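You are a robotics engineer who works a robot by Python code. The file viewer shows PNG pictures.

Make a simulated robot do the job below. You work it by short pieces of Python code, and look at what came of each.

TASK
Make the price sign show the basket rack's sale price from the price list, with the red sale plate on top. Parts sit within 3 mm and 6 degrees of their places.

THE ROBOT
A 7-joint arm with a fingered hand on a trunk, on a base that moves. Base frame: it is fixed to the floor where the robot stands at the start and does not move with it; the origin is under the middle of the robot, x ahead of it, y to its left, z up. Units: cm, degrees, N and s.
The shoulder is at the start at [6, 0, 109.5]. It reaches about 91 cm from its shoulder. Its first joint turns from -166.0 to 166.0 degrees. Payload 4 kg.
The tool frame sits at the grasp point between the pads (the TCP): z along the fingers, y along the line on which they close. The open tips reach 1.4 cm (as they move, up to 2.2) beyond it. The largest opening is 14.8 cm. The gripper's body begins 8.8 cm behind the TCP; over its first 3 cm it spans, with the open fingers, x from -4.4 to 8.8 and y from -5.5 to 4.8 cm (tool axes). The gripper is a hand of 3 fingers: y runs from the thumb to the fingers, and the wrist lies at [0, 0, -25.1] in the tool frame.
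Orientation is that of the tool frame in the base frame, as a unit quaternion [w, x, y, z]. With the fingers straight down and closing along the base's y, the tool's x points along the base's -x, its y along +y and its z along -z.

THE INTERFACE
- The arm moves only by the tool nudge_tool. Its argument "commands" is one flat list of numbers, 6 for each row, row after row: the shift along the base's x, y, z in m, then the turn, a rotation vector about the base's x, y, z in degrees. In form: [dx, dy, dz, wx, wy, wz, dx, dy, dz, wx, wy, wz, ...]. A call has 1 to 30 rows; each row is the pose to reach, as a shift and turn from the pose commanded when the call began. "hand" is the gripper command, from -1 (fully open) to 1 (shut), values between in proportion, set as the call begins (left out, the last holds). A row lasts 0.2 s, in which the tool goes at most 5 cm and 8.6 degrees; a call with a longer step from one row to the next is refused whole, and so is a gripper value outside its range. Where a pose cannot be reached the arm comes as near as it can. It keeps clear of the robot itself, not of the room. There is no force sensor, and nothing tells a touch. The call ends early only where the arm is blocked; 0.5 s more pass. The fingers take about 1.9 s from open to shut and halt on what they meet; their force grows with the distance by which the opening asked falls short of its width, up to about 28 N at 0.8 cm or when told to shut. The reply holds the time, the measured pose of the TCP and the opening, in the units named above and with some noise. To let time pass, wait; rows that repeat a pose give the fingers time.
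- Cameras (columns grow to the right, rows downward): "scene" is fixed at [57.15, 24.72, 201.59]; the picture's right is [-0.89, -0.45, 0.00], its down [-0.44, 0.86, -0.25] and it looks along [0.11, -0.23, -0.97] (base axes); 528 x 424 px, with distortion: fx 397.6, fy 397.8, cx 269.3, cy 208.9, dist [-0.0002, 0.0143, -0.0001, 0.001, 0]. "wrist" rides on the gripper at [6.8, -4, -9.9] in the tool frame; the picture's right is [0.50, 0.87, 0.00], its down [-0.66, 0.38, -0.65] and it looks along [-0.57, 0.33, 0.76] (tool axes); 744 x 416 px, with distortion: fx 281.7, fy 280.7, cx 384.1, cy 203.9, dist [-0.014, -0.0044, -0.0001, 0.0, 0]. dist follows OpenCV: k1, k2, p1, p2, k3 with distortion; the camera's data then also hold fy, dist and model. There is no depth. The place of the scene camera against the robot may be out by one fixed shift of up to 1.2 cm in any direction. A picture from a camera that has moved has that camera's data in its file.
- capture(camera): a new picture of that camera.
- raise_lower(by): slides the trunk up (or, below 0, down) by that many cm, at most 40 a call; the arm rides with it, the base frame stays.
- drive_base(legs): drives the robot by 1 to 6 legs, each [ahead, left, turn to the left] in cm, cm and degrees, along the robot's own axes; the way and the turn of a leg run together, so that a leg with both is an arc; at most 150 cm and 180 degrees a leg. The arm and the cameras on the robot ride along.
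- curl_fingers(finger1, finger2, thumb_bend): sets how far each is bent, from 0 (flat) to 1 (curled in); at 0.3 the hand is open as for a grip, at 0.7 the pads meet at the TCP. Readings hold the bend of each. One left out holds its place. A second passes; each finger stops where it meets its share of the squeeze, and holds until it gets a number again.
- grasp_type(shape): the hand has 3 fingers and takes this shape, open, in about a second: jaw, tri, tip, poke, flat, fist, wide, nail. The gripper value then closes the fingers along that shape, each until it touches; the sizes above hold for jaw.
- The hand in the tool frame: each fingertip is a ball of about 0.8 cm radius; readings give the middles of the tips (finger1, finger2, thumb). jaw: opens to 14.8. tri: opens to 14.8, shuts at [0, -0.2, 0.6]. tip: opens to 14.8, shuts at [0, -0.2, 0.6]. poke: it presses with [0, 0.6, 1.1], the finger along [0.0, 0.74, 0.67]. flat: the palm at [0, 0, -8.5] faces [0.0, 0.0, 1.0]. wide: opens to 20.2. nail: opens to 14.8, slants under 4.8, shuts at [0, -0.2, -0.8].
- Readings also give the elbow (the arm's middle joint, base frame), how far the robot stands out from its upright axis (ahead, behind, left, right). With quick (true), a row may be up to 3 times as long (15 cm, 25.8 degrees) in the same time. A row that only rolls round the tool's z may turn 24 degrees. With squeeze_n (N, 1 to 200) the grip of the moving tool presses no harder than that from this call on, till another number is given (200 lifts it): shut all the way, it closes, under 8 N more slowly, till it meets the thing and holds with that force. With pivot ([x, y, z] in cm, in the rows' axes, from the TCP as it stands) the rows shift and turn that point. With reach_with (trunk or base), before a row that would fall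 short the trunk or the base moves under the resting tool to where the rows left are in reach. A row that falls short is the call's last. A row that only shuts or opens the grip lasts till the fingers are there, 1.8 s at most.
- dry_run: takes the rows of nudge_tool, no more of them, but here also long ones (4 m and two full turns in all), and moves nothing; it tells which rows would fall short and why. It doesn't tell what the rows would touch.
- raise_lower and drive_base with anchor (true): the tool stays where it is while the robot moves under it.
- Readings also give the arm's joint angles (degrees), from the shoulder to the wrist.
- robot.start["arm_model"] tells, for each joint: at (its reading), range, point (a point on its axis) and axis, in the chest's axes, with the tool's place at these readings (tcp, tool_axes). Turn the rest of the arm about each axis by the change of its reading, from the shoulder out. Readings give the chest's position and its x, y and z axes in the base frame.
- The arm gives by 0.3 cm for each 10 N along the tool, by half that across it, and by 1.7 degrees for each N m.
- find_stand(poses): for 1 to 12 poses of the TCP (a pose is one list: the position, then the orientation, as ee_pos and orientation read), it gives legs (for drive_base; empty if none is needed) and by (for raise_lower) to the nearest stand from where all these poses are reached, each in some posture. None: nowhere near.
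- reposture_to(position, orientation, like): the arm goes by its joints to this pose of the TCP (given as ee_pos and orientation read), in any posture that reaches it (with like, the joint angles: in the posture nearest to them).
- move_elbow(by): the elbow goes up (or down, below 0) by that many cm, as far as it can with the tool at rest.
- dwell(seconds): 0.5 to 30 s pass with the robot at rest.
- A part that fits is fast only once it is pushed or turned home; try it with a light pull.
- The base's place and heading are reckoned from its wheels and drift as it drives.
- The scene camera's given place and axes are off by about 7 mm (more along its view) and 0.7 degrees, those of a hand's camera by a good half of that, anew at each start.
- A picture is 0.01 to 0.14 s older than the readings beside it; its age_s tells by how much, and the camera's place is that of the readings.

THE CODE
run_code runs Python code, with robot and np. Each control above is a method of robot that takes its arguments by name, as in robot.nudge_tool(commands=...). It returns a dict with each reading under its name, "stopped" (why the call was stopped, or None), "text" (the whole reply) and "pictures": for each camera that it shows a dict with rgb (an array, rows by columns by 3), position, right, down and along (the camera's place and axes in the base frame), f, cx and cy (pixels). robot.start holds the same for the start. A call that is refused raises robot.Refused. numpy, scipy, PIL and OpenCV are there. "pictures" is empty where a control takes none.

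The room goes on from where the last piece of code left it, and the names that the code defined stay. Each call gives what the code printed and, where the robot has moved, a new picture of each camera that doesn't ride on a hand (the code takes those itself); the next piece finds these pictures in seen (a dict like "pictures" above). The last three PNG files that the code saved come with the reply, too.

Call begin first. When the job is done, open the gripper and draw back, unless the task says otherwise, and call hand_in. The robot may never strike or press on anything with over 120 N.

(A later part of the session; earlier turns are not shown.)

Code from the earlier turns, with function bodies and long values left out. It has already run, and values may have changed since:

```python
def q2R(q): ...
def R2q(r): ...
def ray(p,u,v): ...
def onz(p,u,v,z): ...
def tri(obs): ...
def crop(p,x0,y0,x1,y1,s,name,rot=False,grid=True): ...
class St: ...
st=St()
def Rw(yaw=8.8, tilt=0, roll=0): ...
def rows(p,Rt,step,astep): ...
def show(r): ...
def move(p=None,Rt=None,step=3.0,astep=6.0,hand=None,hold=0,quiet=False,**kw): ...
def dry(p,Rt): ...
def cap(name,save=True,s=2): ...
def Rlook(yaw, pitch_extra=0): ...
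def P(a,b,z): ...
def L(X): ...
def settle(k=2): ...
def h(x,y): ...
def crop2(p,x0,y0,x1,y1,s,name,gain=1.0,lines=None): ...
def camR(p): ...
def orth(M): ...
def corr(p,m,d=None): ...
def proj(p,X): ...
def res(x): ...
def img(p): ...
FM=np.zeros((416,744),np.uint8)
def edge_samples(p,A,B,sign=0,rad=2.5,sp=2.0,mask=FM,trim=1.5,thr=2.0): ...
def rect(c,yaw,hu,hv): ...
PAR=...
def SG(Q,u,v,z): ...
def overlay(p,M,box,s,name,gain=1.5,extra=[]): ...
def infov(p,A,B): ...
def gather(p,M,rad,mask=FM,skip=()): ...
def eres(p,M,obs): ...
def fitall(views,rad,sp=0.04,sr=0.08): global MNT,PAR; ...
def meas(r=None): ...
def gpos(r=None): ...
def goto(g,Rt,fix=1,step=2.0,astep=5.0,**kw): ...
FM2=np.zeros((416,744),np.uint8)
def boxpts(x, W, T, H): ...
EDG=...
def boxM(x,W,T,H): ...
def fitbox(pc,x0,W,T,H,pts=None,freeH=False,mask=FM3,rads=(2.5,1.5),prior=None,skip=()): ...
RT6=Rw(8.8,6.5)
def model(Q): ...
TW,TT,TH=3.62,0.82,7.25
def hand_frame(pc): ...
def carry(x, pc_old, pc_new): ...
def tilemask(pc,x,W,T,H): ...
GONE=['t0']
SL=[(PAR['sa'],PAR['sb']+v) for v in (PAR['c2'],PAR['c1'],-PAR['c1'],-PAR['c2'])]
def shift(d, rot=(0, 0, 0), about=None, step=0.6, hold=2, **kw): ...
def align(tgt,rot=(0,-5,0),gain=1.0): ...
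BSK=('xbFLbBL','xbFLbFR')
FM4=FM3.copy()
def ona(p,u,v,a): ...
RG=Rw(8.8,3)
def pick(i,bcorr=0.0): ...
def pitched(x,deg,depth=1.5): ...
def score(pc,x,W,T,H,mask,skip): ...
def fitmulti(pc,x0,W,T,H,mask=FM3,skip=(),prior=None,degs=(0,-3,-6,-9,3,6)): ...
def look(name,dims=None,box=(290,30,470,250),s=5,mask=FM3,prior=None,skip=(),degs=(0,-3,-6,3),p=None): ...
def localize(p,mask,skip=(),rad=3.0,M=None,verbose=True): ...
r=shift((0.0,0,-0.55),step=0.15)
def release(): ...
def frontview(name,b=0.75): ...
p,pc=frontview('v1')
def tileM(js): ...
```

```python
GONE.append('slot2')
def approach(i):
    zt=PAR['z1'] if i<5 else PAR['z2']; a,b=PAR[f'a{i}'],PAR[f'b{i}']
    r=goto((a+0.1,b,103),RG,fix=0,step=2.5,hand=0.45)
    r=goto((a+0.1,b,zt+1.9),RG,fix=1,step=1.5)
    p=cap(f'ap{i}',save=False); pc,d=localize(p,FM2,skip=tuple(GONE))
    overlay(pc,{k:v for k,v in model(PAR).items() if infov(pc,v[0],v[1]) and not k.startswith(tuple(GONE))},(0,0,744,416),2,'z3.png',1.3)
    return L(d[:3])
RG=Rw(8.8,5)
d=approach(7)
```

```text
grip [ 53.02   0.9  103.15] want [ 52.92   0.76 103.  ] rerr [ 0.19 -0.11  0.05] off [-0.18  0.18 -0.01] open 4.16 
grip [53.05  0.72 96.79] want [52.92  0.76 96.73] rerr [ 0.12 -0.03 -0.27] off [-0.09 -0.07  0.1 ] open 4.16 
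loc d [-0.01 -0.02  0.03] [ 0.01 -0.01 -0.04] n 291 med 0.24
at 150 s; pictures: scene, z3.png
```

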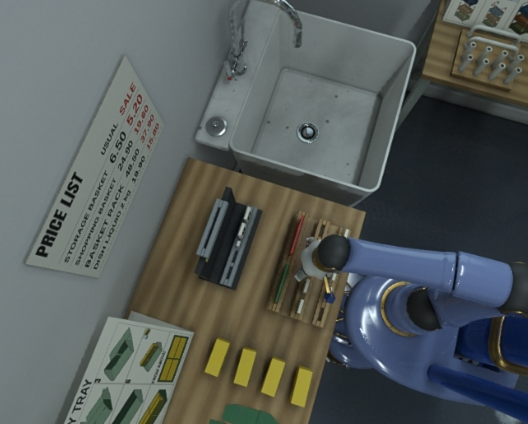

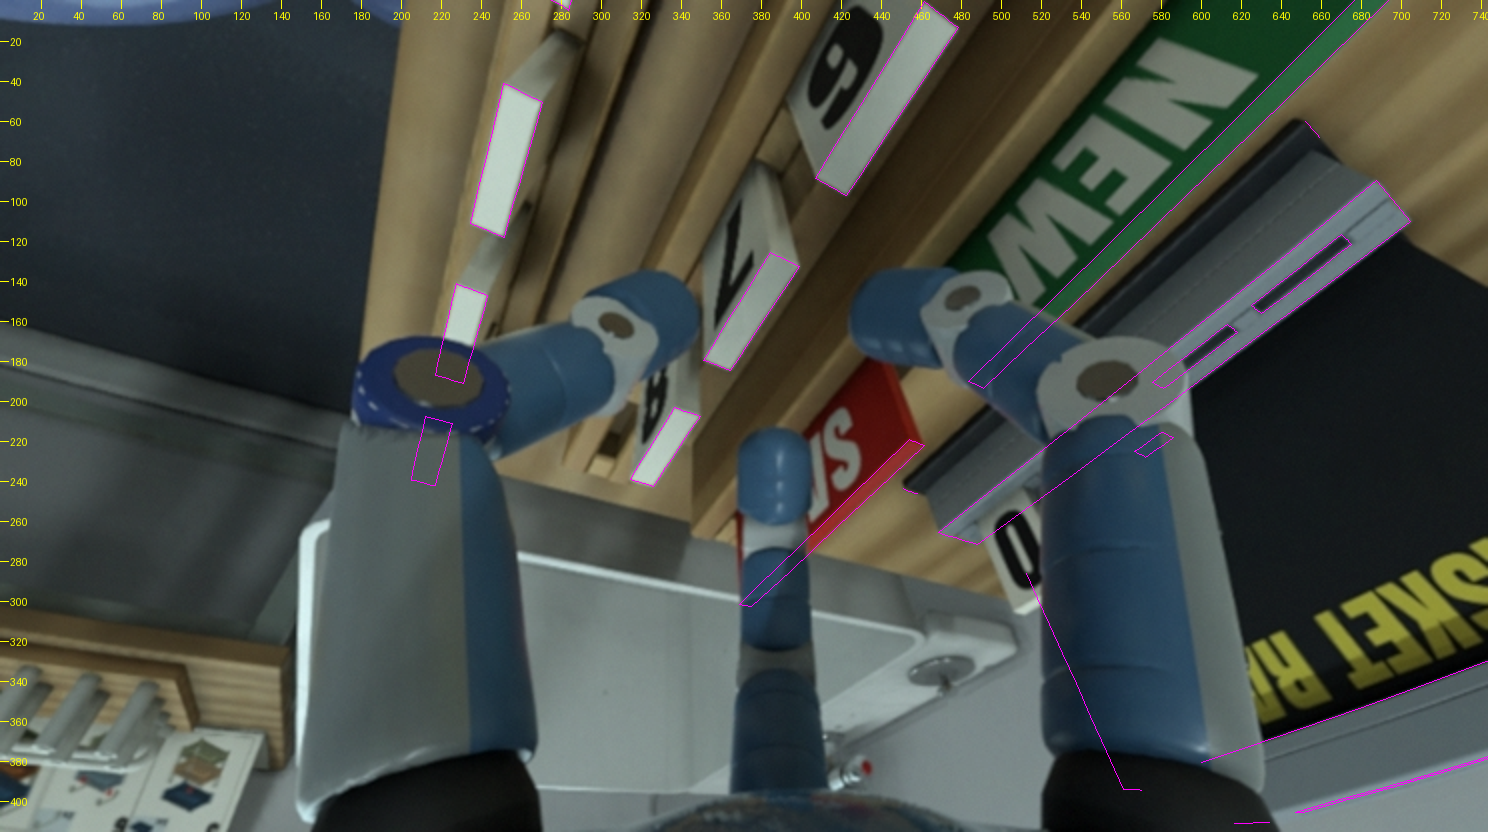

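```python
def pick(i,bcorr=0.0,da=0.03):
    zt=PAR['z1'] if i<5 else PAR['z2']; a,b=PAR[f'a{i}'],PAR[f'b{i}']
    r=goto((a+da,b+bcorr,zt-1.4),RG,step=1.0)
    r=move(hand=0.68,hold=1,quiet=True,squeeze_n=10)
    r=move(hand=1.0,hold=4,squeeze_n=10,quiet=True)
    print(r['fingertips'],r['opening'],gpos())
    GONE.append(f't{i}')
    p=cap(f'pk{i}',save=False); pc,d=localize(p,FM2,skip=tuple(GONE))
    x,bc=fitbox(pc,[a,b,zt,0,-1,0],TW,TT,TH,mask=FM4,skip=BSK,rads=(4,2.5,1.5)); st.box=(x,pc)
    r=shift((0.05,0,1.8),step=0.5,hold=0)
    r=shift((0,0,2.7),step=0.8); print(r['fingertips'],r['opening'])
    return look(f'up{i}',degs=(0,-3,-6,-9,-12))
def carry_to(j):
    g=gpos(); b=SL[j][1]; R3=Rw(8.8,4)
    r=goto((g[0],g[1],104),RG,fix=0,step=2)
    r=goto((68,b,104),R3,fix=0,step=2.5)
    r=goto((73.3,b,100),R3,fix=0,step=1.5)
    r=goto((73.4,b,96.6),R3,fix=0,step=1.5)
    return look(f'ov{j}')
x,bc=pick(7)
assert st.last['opening']>0.4
x,bc=carry_to(1)
```

```text
grip [52.86  0.82 93.37] want [52.85  0.76 93.43] rerr [ 0.07  0.45 -0.11] off [-0.2   0.02 -0.09] open 4.16 
[[0.6, 0.57, 0.37], [-0.58, 0.6, 0.43], [-0.04, -1.31, 0.54]] 0.91 [52.84  0.82 93.35]
loc d [-0.04 -0.1   0.07] [-0.05 -0.02  0.15] n 306 med 0.23
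box top [52.8   0.71 94.96] rot [ 0.45 -0.77 -0.11] H 7.25 bottom [52.9   0.77 87.71] n 94 med 0.07 sd [0.02 0.03 0.03 0.34 0.32 0.2  0.  ]
[[0.58, 0.53, 0.4], [-0.54, 0.48, 0.35], [0.08, -1.36, 0.6]] 0.9
loc d [-0.05  0.03  0.03] [-0.01  0.01  0.13] n 295 med 0.2
box top [52.54  0.69 99.35] rot [ 1.21 -8.67 -0.11] H 7.25 bottom [53.64  0.84 92.18] n 114 med 0.07 sd [0.01 0.02 0.02 0.13 0.06 0.13 0.  ] score 111
  change in hand [-0.24 -0.06 -0.08  0.8  -7.88  0.02] grip [52.94  0.85 97.75] hand rot [ 0.21 -4.65  0.05]
grip [ 52.96   0.85 103.94] want [ 52.94   0.85 104.  ] rerr [0.17 0.22 0.06] off [-0.2   0.02 -0.09] open 0.9 
grip [ 68.18   4.19 104.01] want [ 68.     4.37 104.  ] rerr [0.08 0.19 0.05] off [-0.2   0.02 -0.09] open 0.9 
grip [73.35  4.37 99.72] want [ 73.3    4.37 100.  ] rerr [0.08 0.19 0.05] off [-0.2   0.02 -0.09] open 0.9 
grip [73.44  4.38 96.53] want [73.4   4.37 96.6 ] rerr [0.08 0.19 0.05] off [-0.2   0.02 -0.09] open 0.9 
loc d [ 0.09 -0.04 -0.06] [-0.16  0.2  -0.06] n 220 med 0.23
box top [73.15  4.36 98.02] rot [ 1.07 -8.34 -0.22] H 7.25 bottom [74.2   4.49 90.85] n 121 med 0.09 sd [0.01 0.02 0.02 0.12 0.06 0.11 0.  ] score 116
  change in hand [-0.03  0.01  0.03 -0.03 -0.72  0.05] grip [73.44  4.38 96.53] hand rot [ 0.11 -3.83  0.05]
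at 163 s; pictures: scene, z1.png, z2.png
```

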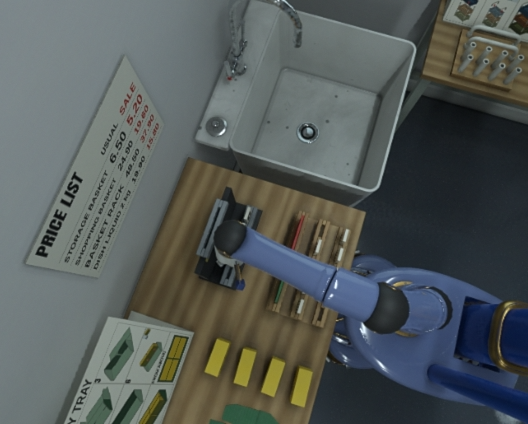

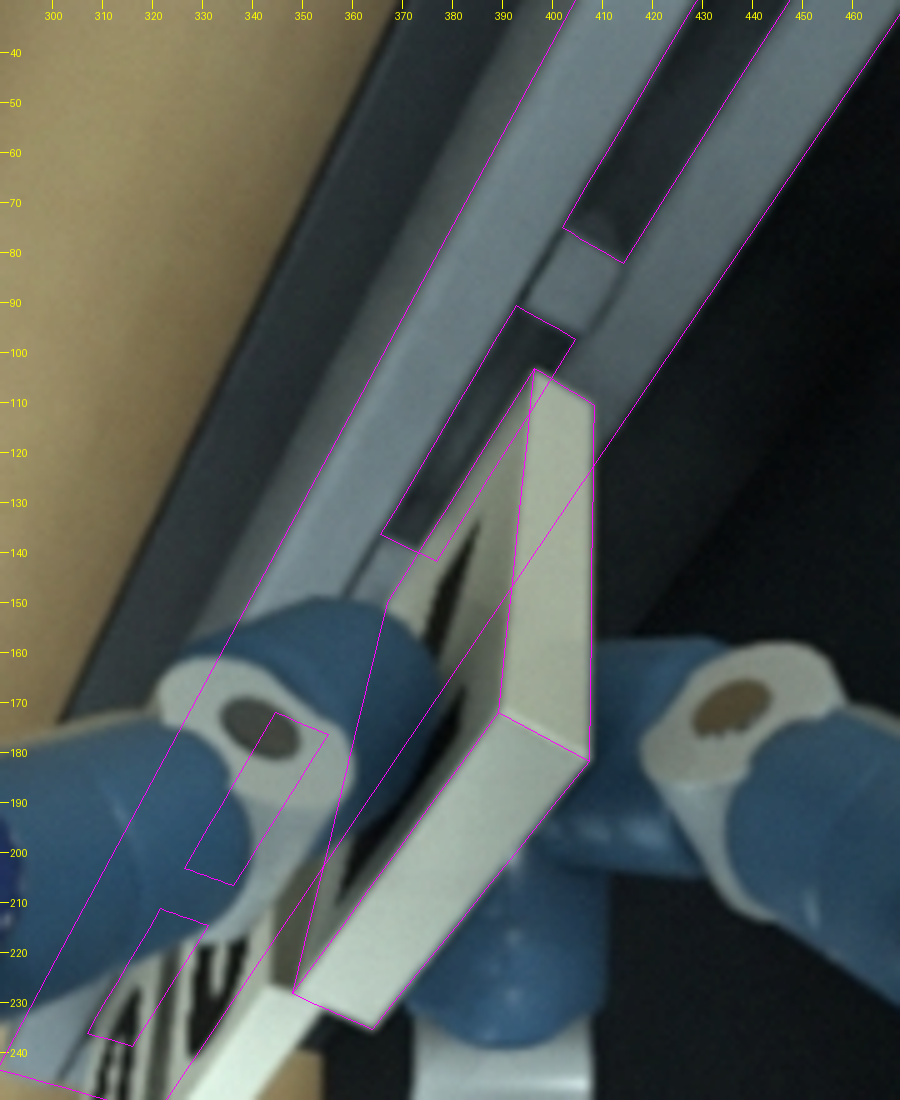

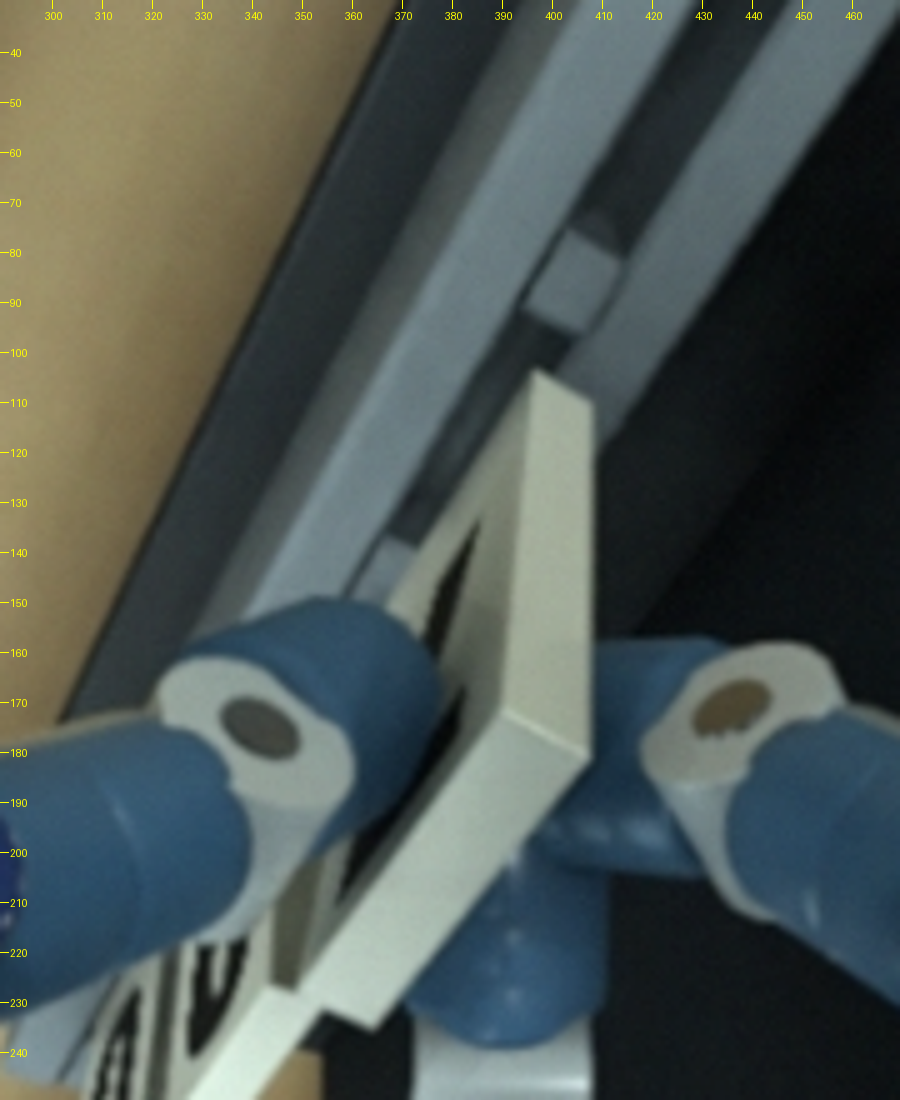

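```python
r=align((74.27,SL[1][1],89.4),rot=(0,-7.2,0))
x,bc=look('i3',degs=(0,))
r=shift((np.array([74.27,SL[1][1],88.95])-st.bc)*[0.8,0.8,1])
x,bc=look('i4',degs=(0,))
```

```text
loc d [ 0.05 -0.02  0.01] [-0.04  0.28 -0.08] n 179 med 0.21
box top [73.43  4.28 96.6 ] rot [-0.   -7.06 -0.12] H 7.25 bottom [74.33  4.28 89.41] n 119 med 0.08 sd [0.01 0.02 0.02 0.15 0.06 0.11 0.  ] score 112
  change in hand [-0.01  0.02  0.   -0.15 -0.02  0.01] grip [73.61  4.36 94.87] hand rot [-0.77 -2.62 -0.04]
loc d [0.08 0.01 0.12] [ 0.06  0.27 -0.04] n 158 med 0.25
box top [73.36  4.35 96.19] rot [-0.2  -7.26 -0.13] H 7.25 bottom [74.27  4.32 89.  ] n 118 med 0.08 sd [0.01 0.02 0.02 0.18 0.06 0.13 0.  ] score 108
  change in hand [ 0.01 -0.01 -0.01 -0.23 -0.14  0.  ] grip [73.69  4.39 94.6 ] hand rot [-0.77 -2.62 -0.04]
at 165 s; pictures: scene, z1.png, z2.png
```

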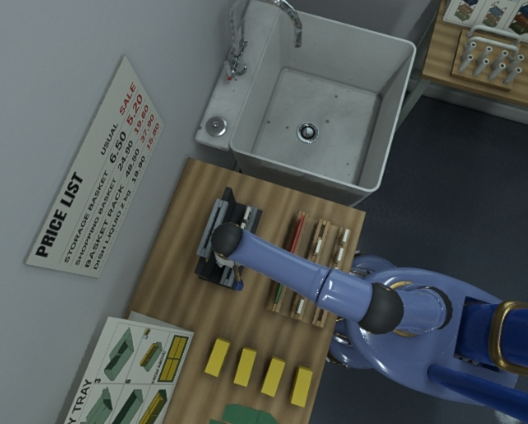

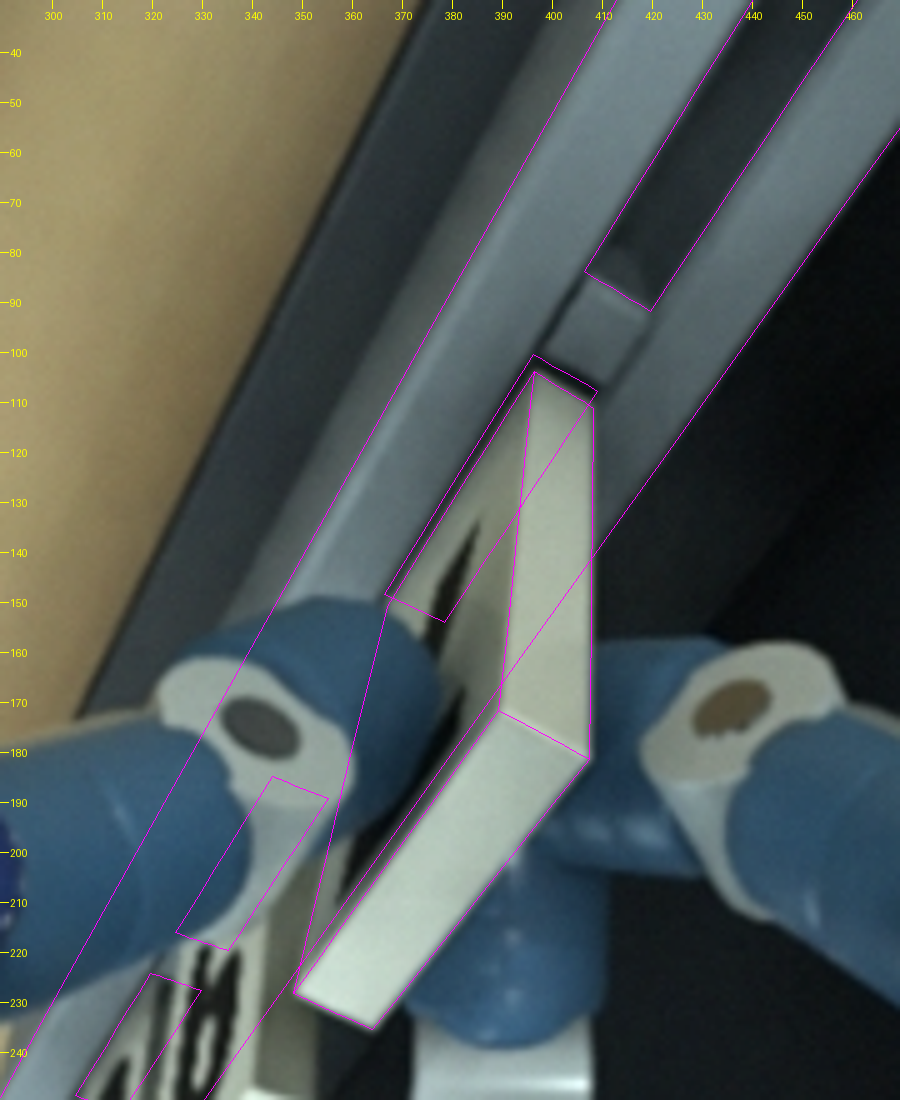

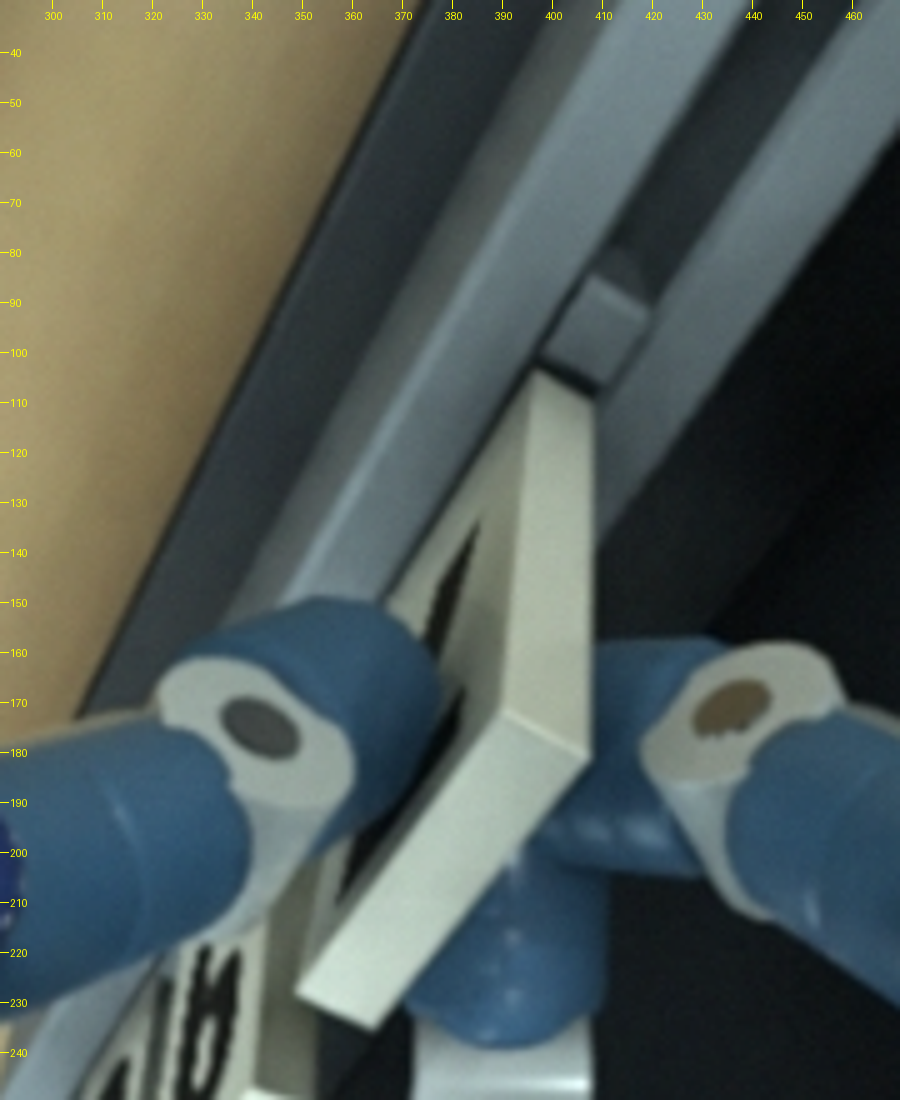

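```python
r=shift((0.0,0.03,-0.68),step=0.2); show(r)
xo=st.box[0].copy()
x,bc=look('i5',degs=(0,),mask=FM4,skip=BSK)
if bc[2]<88.5:
    r=shift((0.22,0,-0.35),(0,-2.0,0),gpos(),step=0.15,hold=0)
    r=shift((0.33,0,-0.3),(0,-3.0,0),gpos(),step=0.15); show(r)
    x,bc=look('i6',degs=(0,3,6,9,12),mask=FM4,skip=BSK)
```

```text
pos [72.32 15.74 94.6 ] err [0.17 0.02 0.04] rerr [-0.04  0.07 -0.27] open 0.9 stop None t 166.2
loc d [ 0.   -0.05 -0.03] [-0.02  0.07  0.1 ] n 132 med 0.25
box top [73.26  4.46 95.55] rot [-1.62 -8.69 -0.3 ] H 7.25 bottom [74.36  4.26 88.39] n 91 med 0.11 sd [0.02 0.03 0.03 0.36 0.22 0.16 0.  ] score 86
  change in hand [-0.05  0.03 -0.02 -1.4  -1.31 -0.23] grip [73.5   4.48 93.98] hand rot [-0.77 -2.62 -0.04]
pos [72.9  15.82 94.02] err [0.26 0.03 0.08] rerr [-0.01 -0.05  0.02] open 0.96 stop None t 168.2
loc d [-0.06 -0.03  0.07] [-0.11  0.01  0.11] n 109 med 0.44
box top [74.    4.43 94.99] rot [-0.97 -2.98 -0.08] H 7.25 bottom [74.38  4.3  87.75] n 92 med 0.07 sd [0.02 0.03 0.03 0.33 0.32 0.2  0.  ] score 87
  change in hand [ 0.33 -0.02  0.08  0.74 10.89 -0.13] grip [74.15  4.47 93.37] hand rot [-0.76 -7.75  0.22]
at 168 s; pictures: scene, z1.png, z2.png
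```

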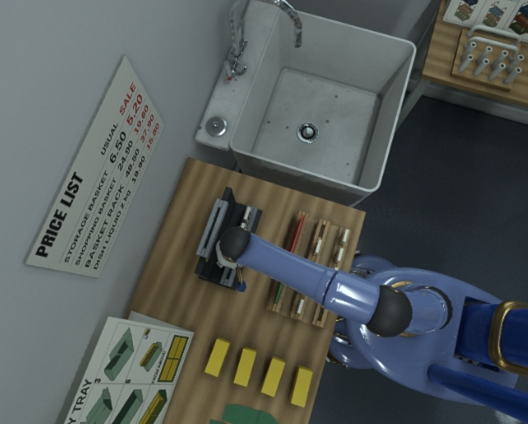

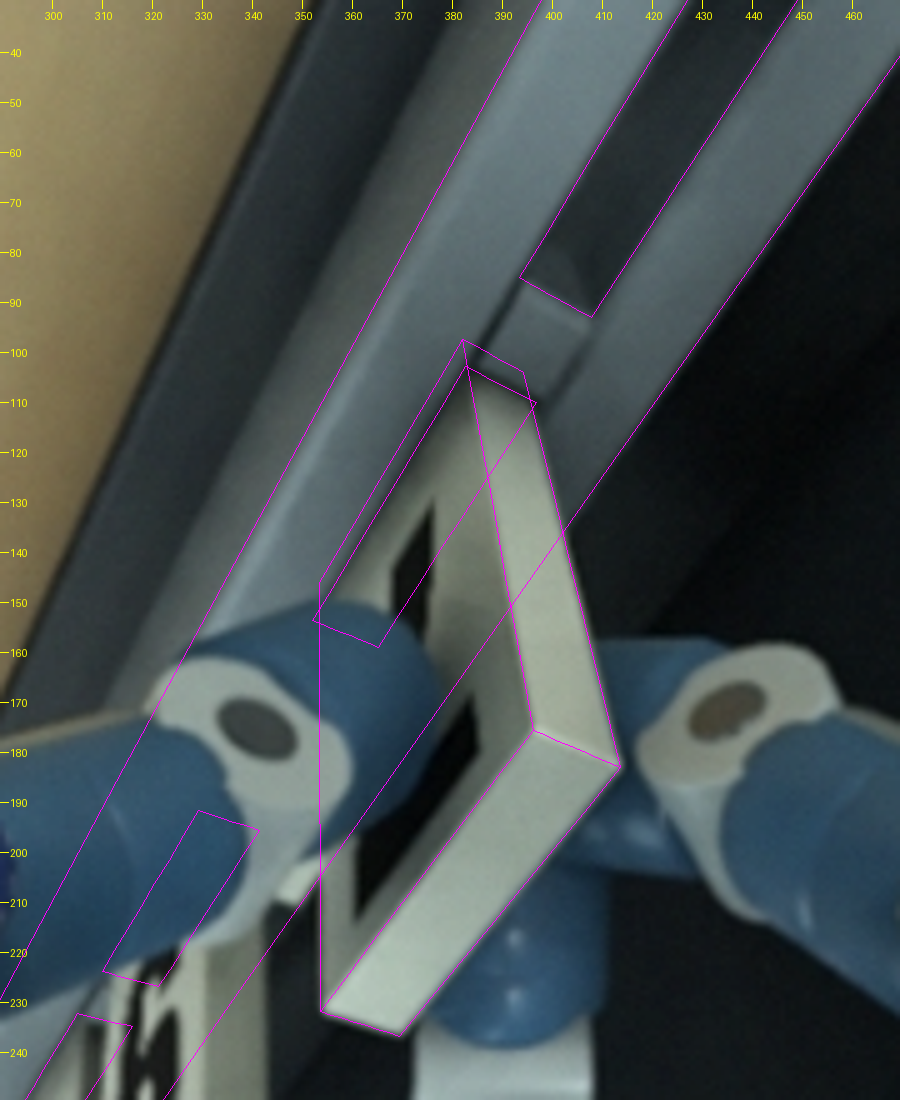

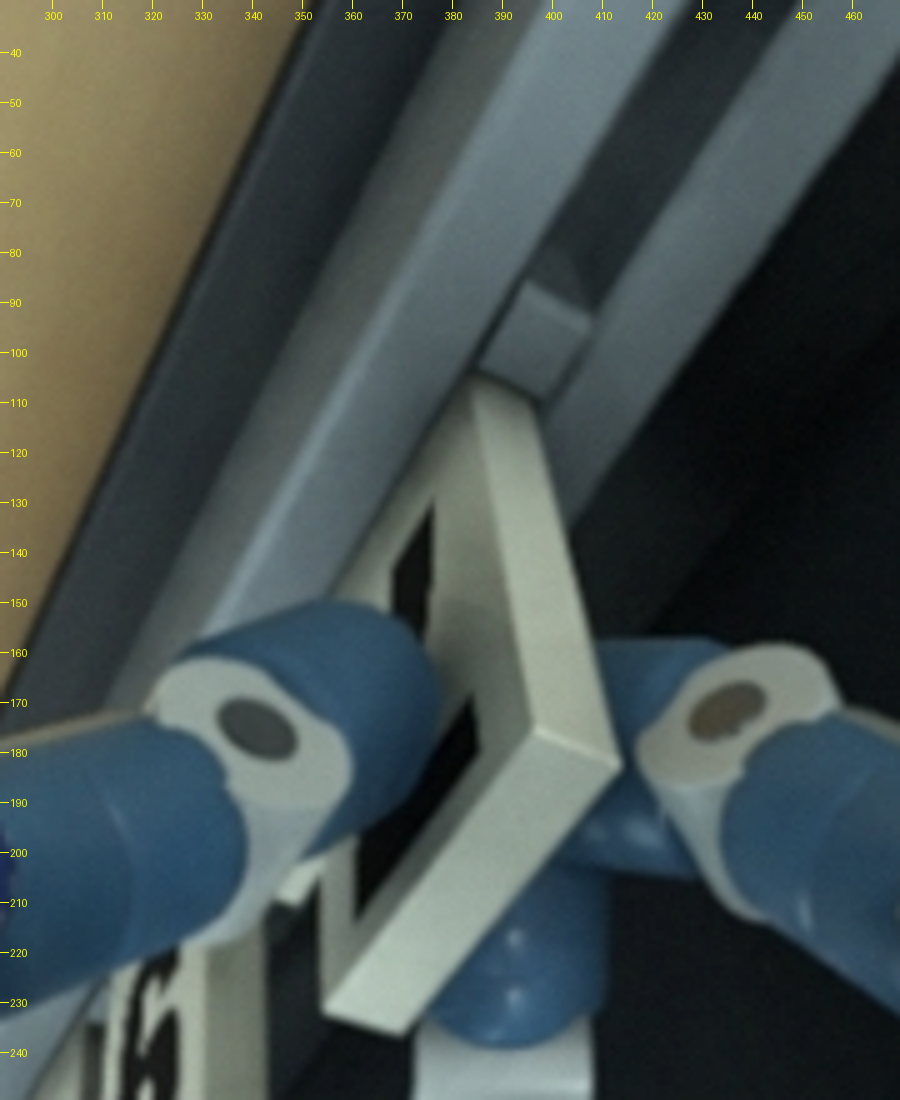

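```python
r=shift((0.16,-0.03,-0.3),(0,-1.0,0),gpos(),step=0.15,hold=0)
r=shift((0.0,0,-0.6),step=0.15); show(r)
x,bc=look('i7',degs=(0,3),mask=FM4,skip=BSK)
if x[2]<94.62:
    release(); GONE.append('slot1')
    d=approach(3)
```

```text
pos [73.01 15.7  93.46] err [ 0.22 -0.09  0.42] rerr [-0.01 -0.1   0.12] open 0.98 stop None t 170.4
loc d [ 0.02 -0.02 -0.05] [-0.03  0.11  0.18] n 95 med 0.22
box top [74.14  4.35 94.49] rot [ 0.   -1.6  -0.05] H 7.25 bottom [74.35  4.35 87.25] n 92 med 0.08 sd [0.02 0.03 0.03 0.32 0.33 0.21 0.  ] score 86
  change in hand [ 0.12 -0.02  0.1   0.74  2.48  0.01] grip [74.25  4.34 92.81] hand rot [-0.76 -8.81  0.31]
grip [ 70.08   4.27 102.99] want [ 70.     4.35 103.  ] rerr [-0.04  0.15  0.22] off [-0.2   0.02 -0.09] open 3.27 
grip [ 46.48  -5.03 102.85] want [ 46.45  -4.83 103.  ] rerr [-0.    0.2   0.21] off [-0.2   0.02 -0.09] open 3.97 
grip [46.45 -4.72 94.81] want [46.45 -4.83 94.75] rerr [ 0.13 -0.19 -0.27] off [-0.28  0.19  0.04] open 3.97 
loc d [0.07 0.01 0.03] [-0.11 -0.01 -0.  ] n 148 med 0.2
at 181 s; pictures: scene, z1.png, z2.png, z3.png
```

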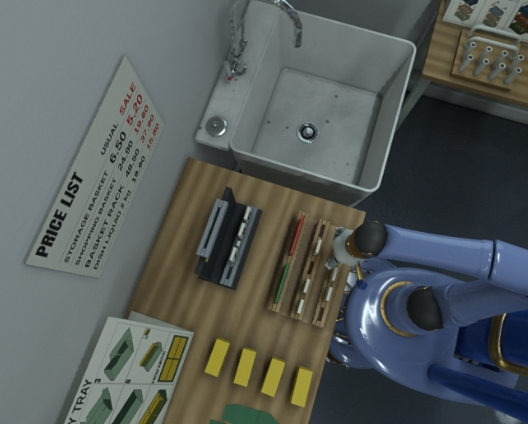

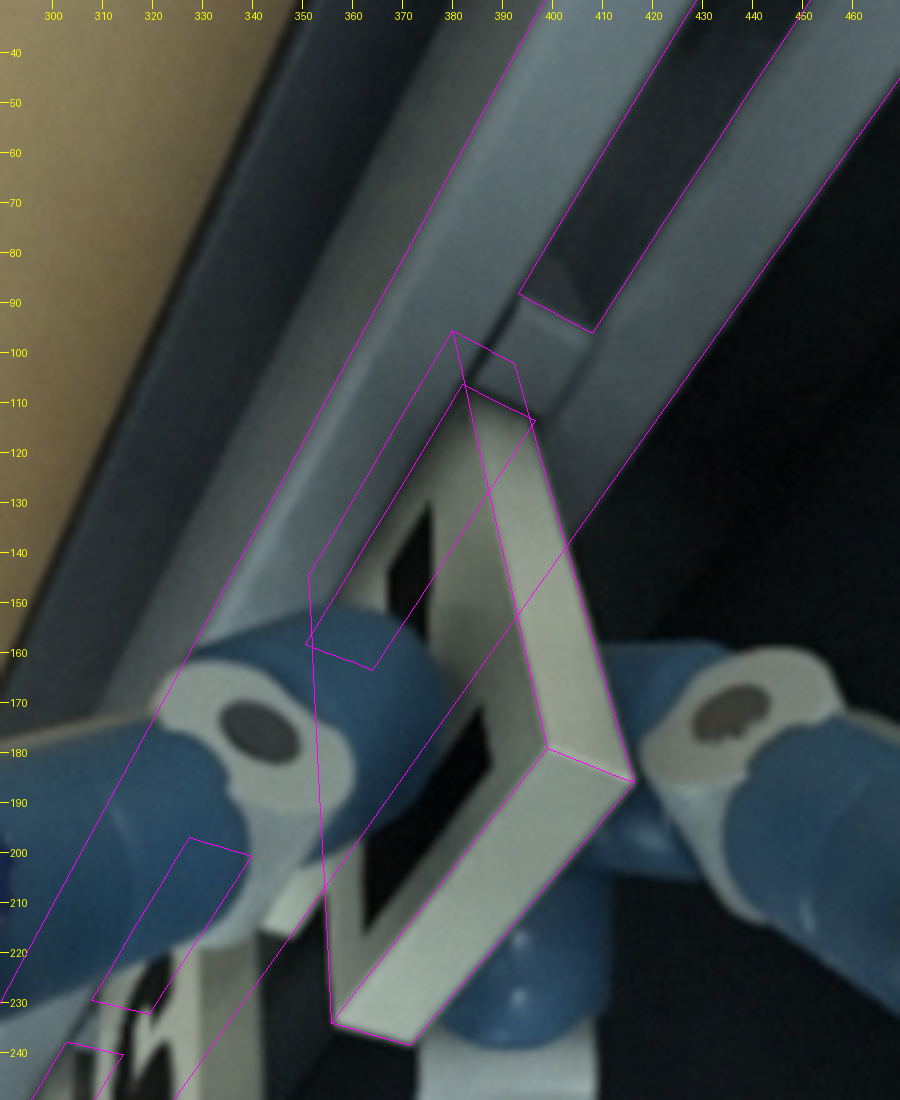

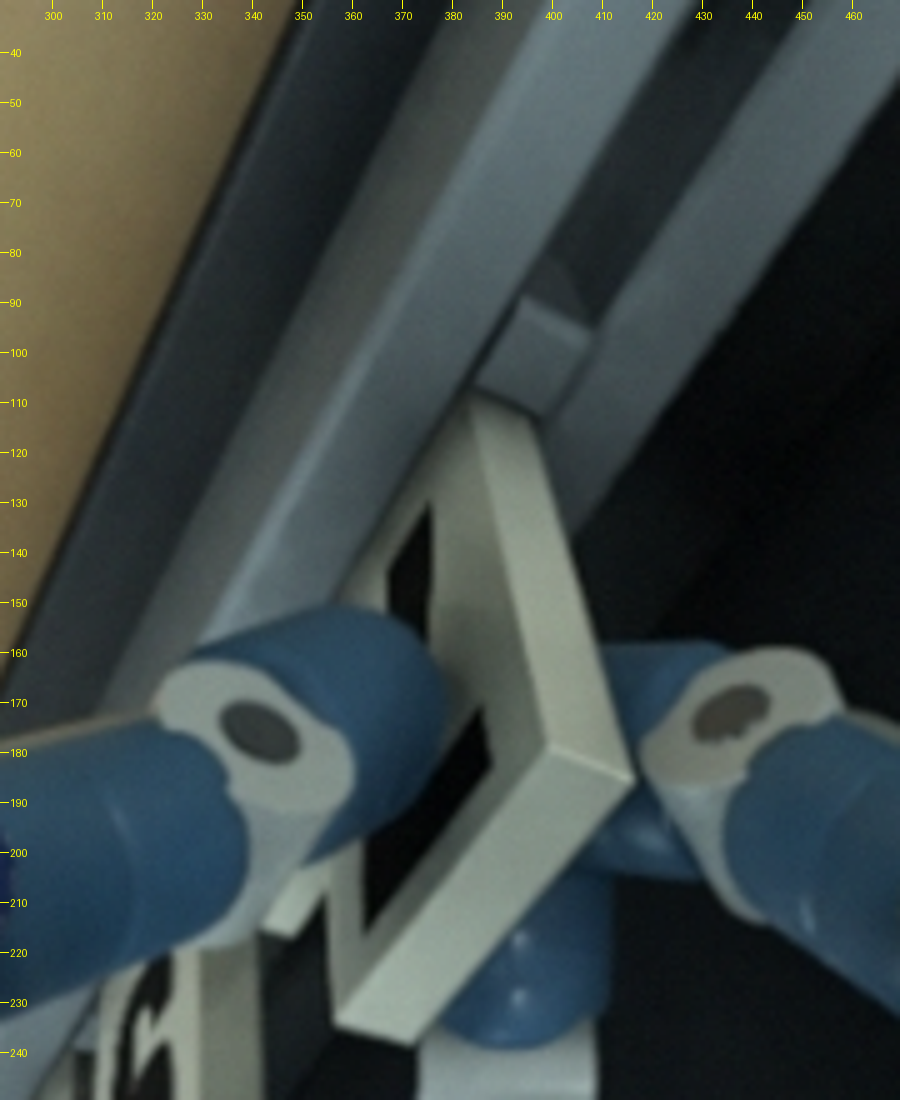

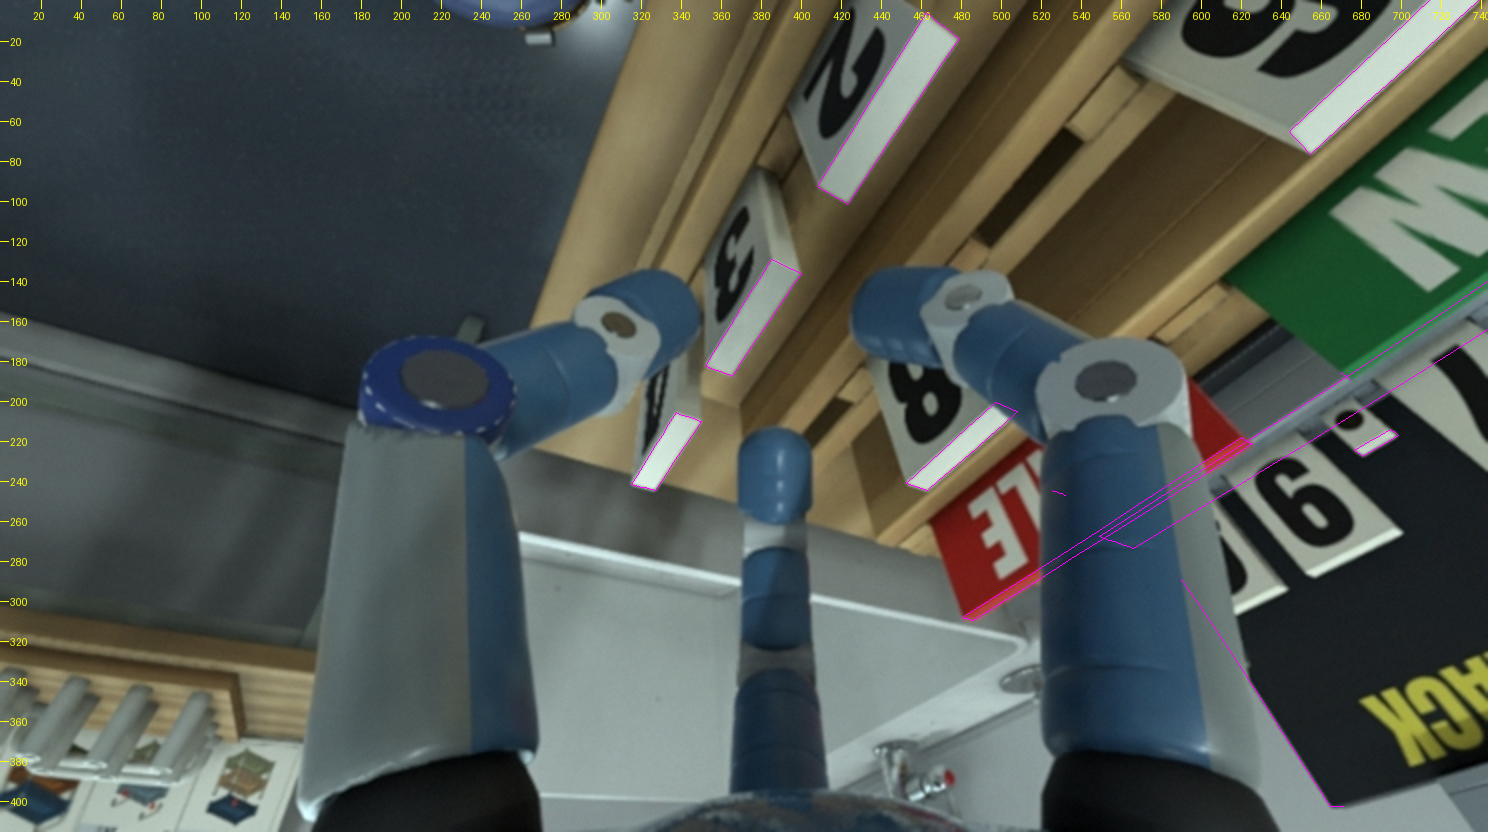

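```python
x,bc=pick(3,da=-0.05)
assert st.last['opening']>0.4
x,bc=carry_to(0)
```

```text
grip [46.29 -4.83 91.34] want [46.3  -4.83 91.45] rerr [ 0.25 -0.02  0.31] off [-0.35  0.06 -0.12] open 3.97 
[[0.52, 0.48, 0.52], [-0.76, 0.53, 0.42], [0.0, -1.38, 0.61]] 0.89 [46.28 -4.83 91.34]
loc d [ 0.15 -0.    0.03] [-0.17 -0.02 -0.06] n 122 med 0.15
box top [46.11 -4.94 92.94] rot [ 0.48 -2.67 -0.28] H 7.25 bottom [46.45 -4.88 85.69] n 93 med 0.06 sd [0.02 0.03 0.03 0.35 0.29 0.19 0.  ]
[[0.48, 0.42, 0.52], [-0.71, 0.43, 0.4], [0.01, -1.5, 0.63]] 0.83
loc d [ 0.15 -0.   -0.03] [-0.05 -0.1  -0.01] n 143 med 0.23
box top [45.81 -4.95 97.43] rot [ 1.   -7.88 -0.63] H 7.25 bottom [46.8  -4.83 90.24] n 118 med 0.06 sd [0.01 0.02 0.02 0.15 0.06 0.13 0.  ] score 107
  change in hand [-0.21 -0.03 -0.06  0.41 -5.1  -0.36] grip [46.17 -4.7  95.96] hand rot [ 0.1  -5.05  0.21]
grip [ 45.97  -4.55 103.94] want [ 46.17  -4.7  104.  ] rerr [ 0.1  -0.03  0.21] off [-0.35  0.06 -0.12] open 0.93 
grip [ 67.9    9.14 103.9 ] want [ 68.     9.16 104.  ] rerr [-0.22 -0.16  0.04] off [-0.35  0.06 -0.12] open 0.95 
grip [73.25  9.26 99.96] want [ 73.3    9.16 100.  ] rerr [-0.06 -0.15  0.21] off [-0.35  0.06 -0.12] open 0.81 
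grip [73.42  9.17 96.46] want [73.4   9.16 96.6 ] rerr [-0.13 -0.24  0.2 ] off [-0.35  0.06 -0.12] open 0.81 
loc d [-0.03  0.05 -0.05] [-0.29  0.01  0.07] n 137 med 0.25
box top [72.87  8.96 98.02] rot [ 0.87 -7.66 -1.73] H 7.25 bottom [73.84  9.05 90.84] n 114 med 0.11 sd [0.02 0.02 0.03 0.16 0.07 0.13 0.  ] score 104
  change in hand [-0.08 -0.01  0.04  0.37 -0.82 -1.21] grip [73.42  9.17 96.46] hand rot [-0.16 -4.21  0.21]
at 195 s; pictures: scene, z1.png, z2.png
```

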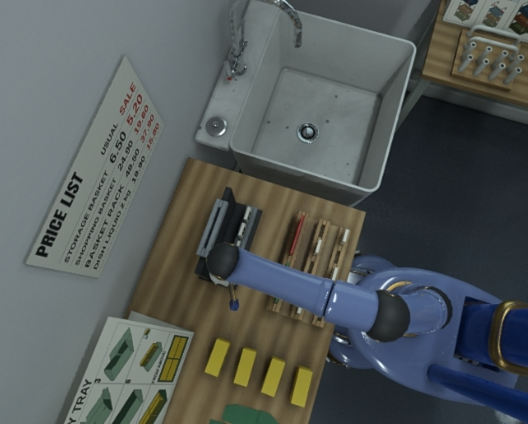

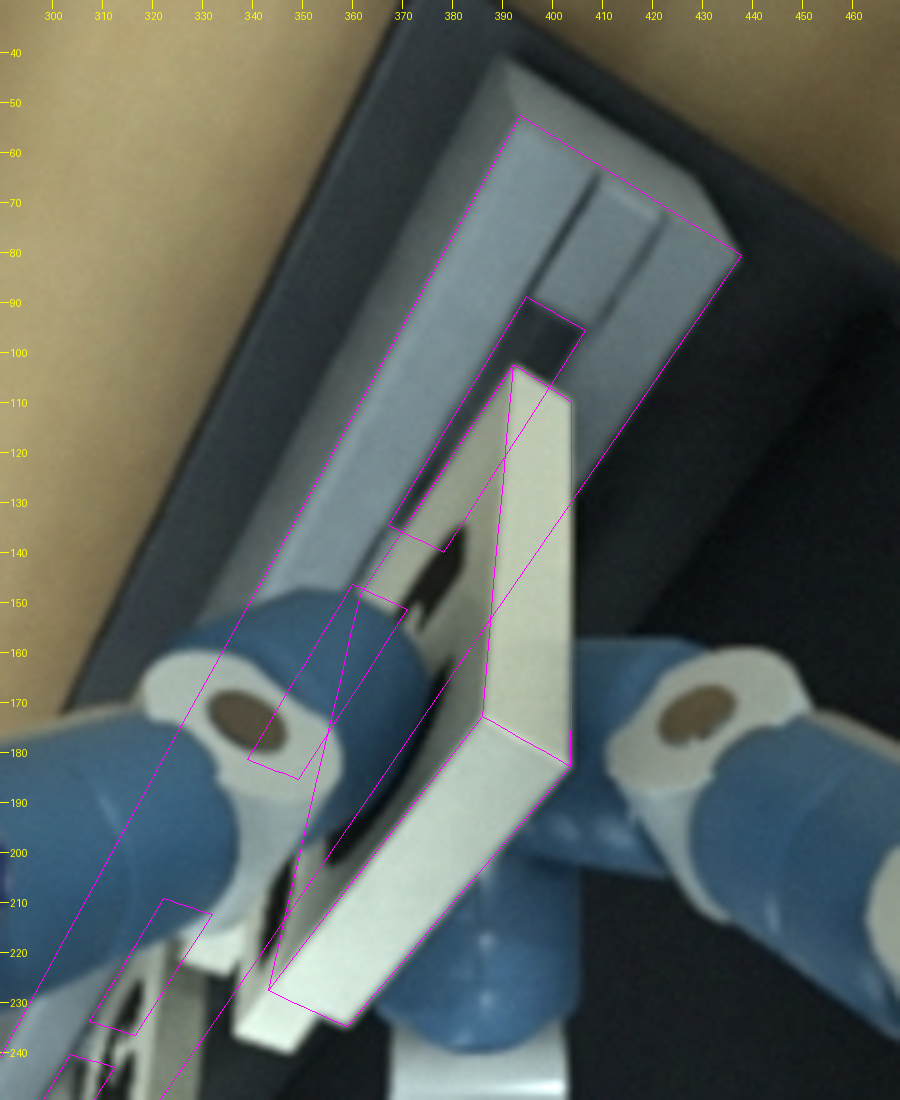

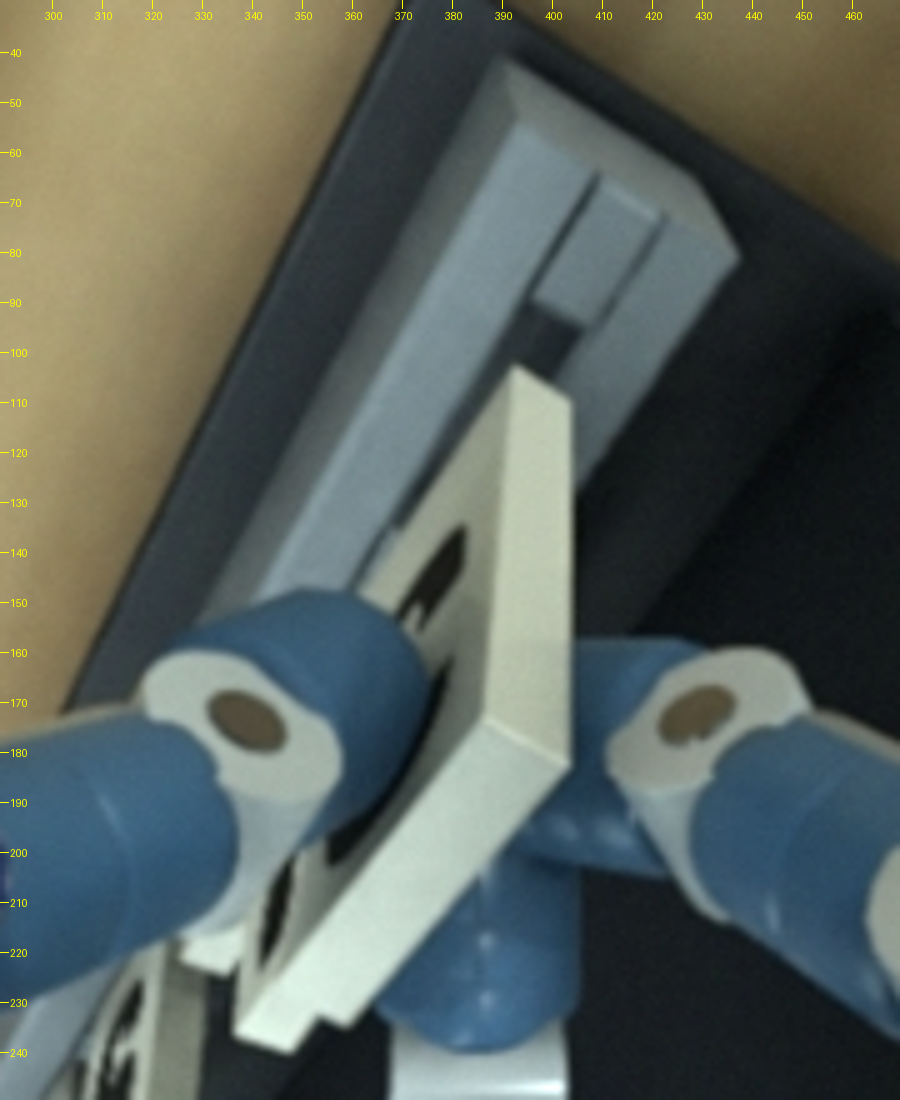

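```python
r=align((74.27,SL[0][1],89.4),rot=(0,-7.4,0))
x,bc=look('j3',degs=(0,))
r=shift((np.array([74.27,SL[0][1],88.95])-st.bc)*[0.8,0.8,1])
x,bc=look('j4',degs=(0,))
```

```text
loc d [-0.07  0.07 -0.04] [-0.17  0.14  0.06] n 96 med 0.17
box top [73.4   9.32 96.62] rot [ 0.2  -7.23 -0.1 ] H 7.25 bottom [74.31  9.34 89.43] n 113 med 0.1 sd [0.01 0.02 0.03 0.14 0.07 0.14 0.  ] score 102
  change in hand [ 0.    0.01 -0.02 -0.27 -0.1   0.12] grip [73.84  9.42 95.06] hand rot [-0.71 -3.93  1.59]
loc d [-0.05  0.03  0.04] [-0.19  0.08  0.03] n 91 med 0.22
box top [73.29  9.11 96.09] rot [-0.23 -7.49 -0.14] H 7.25 bottom [74.24  9.08 88.9 ] n 111 med 0.08 sd [0.01 0.02 0.02 0.15 0.06 0.16 0.  ] score 99
  change in hand [ 0.01 -0.02 -0.03 -0.33 -0.2  -0.07] grip [73.56  9.21 94.59] hand rot [-0.71 -3.93  1.59]
at 197 s; pictures: scene, z1.png, z2.png
```

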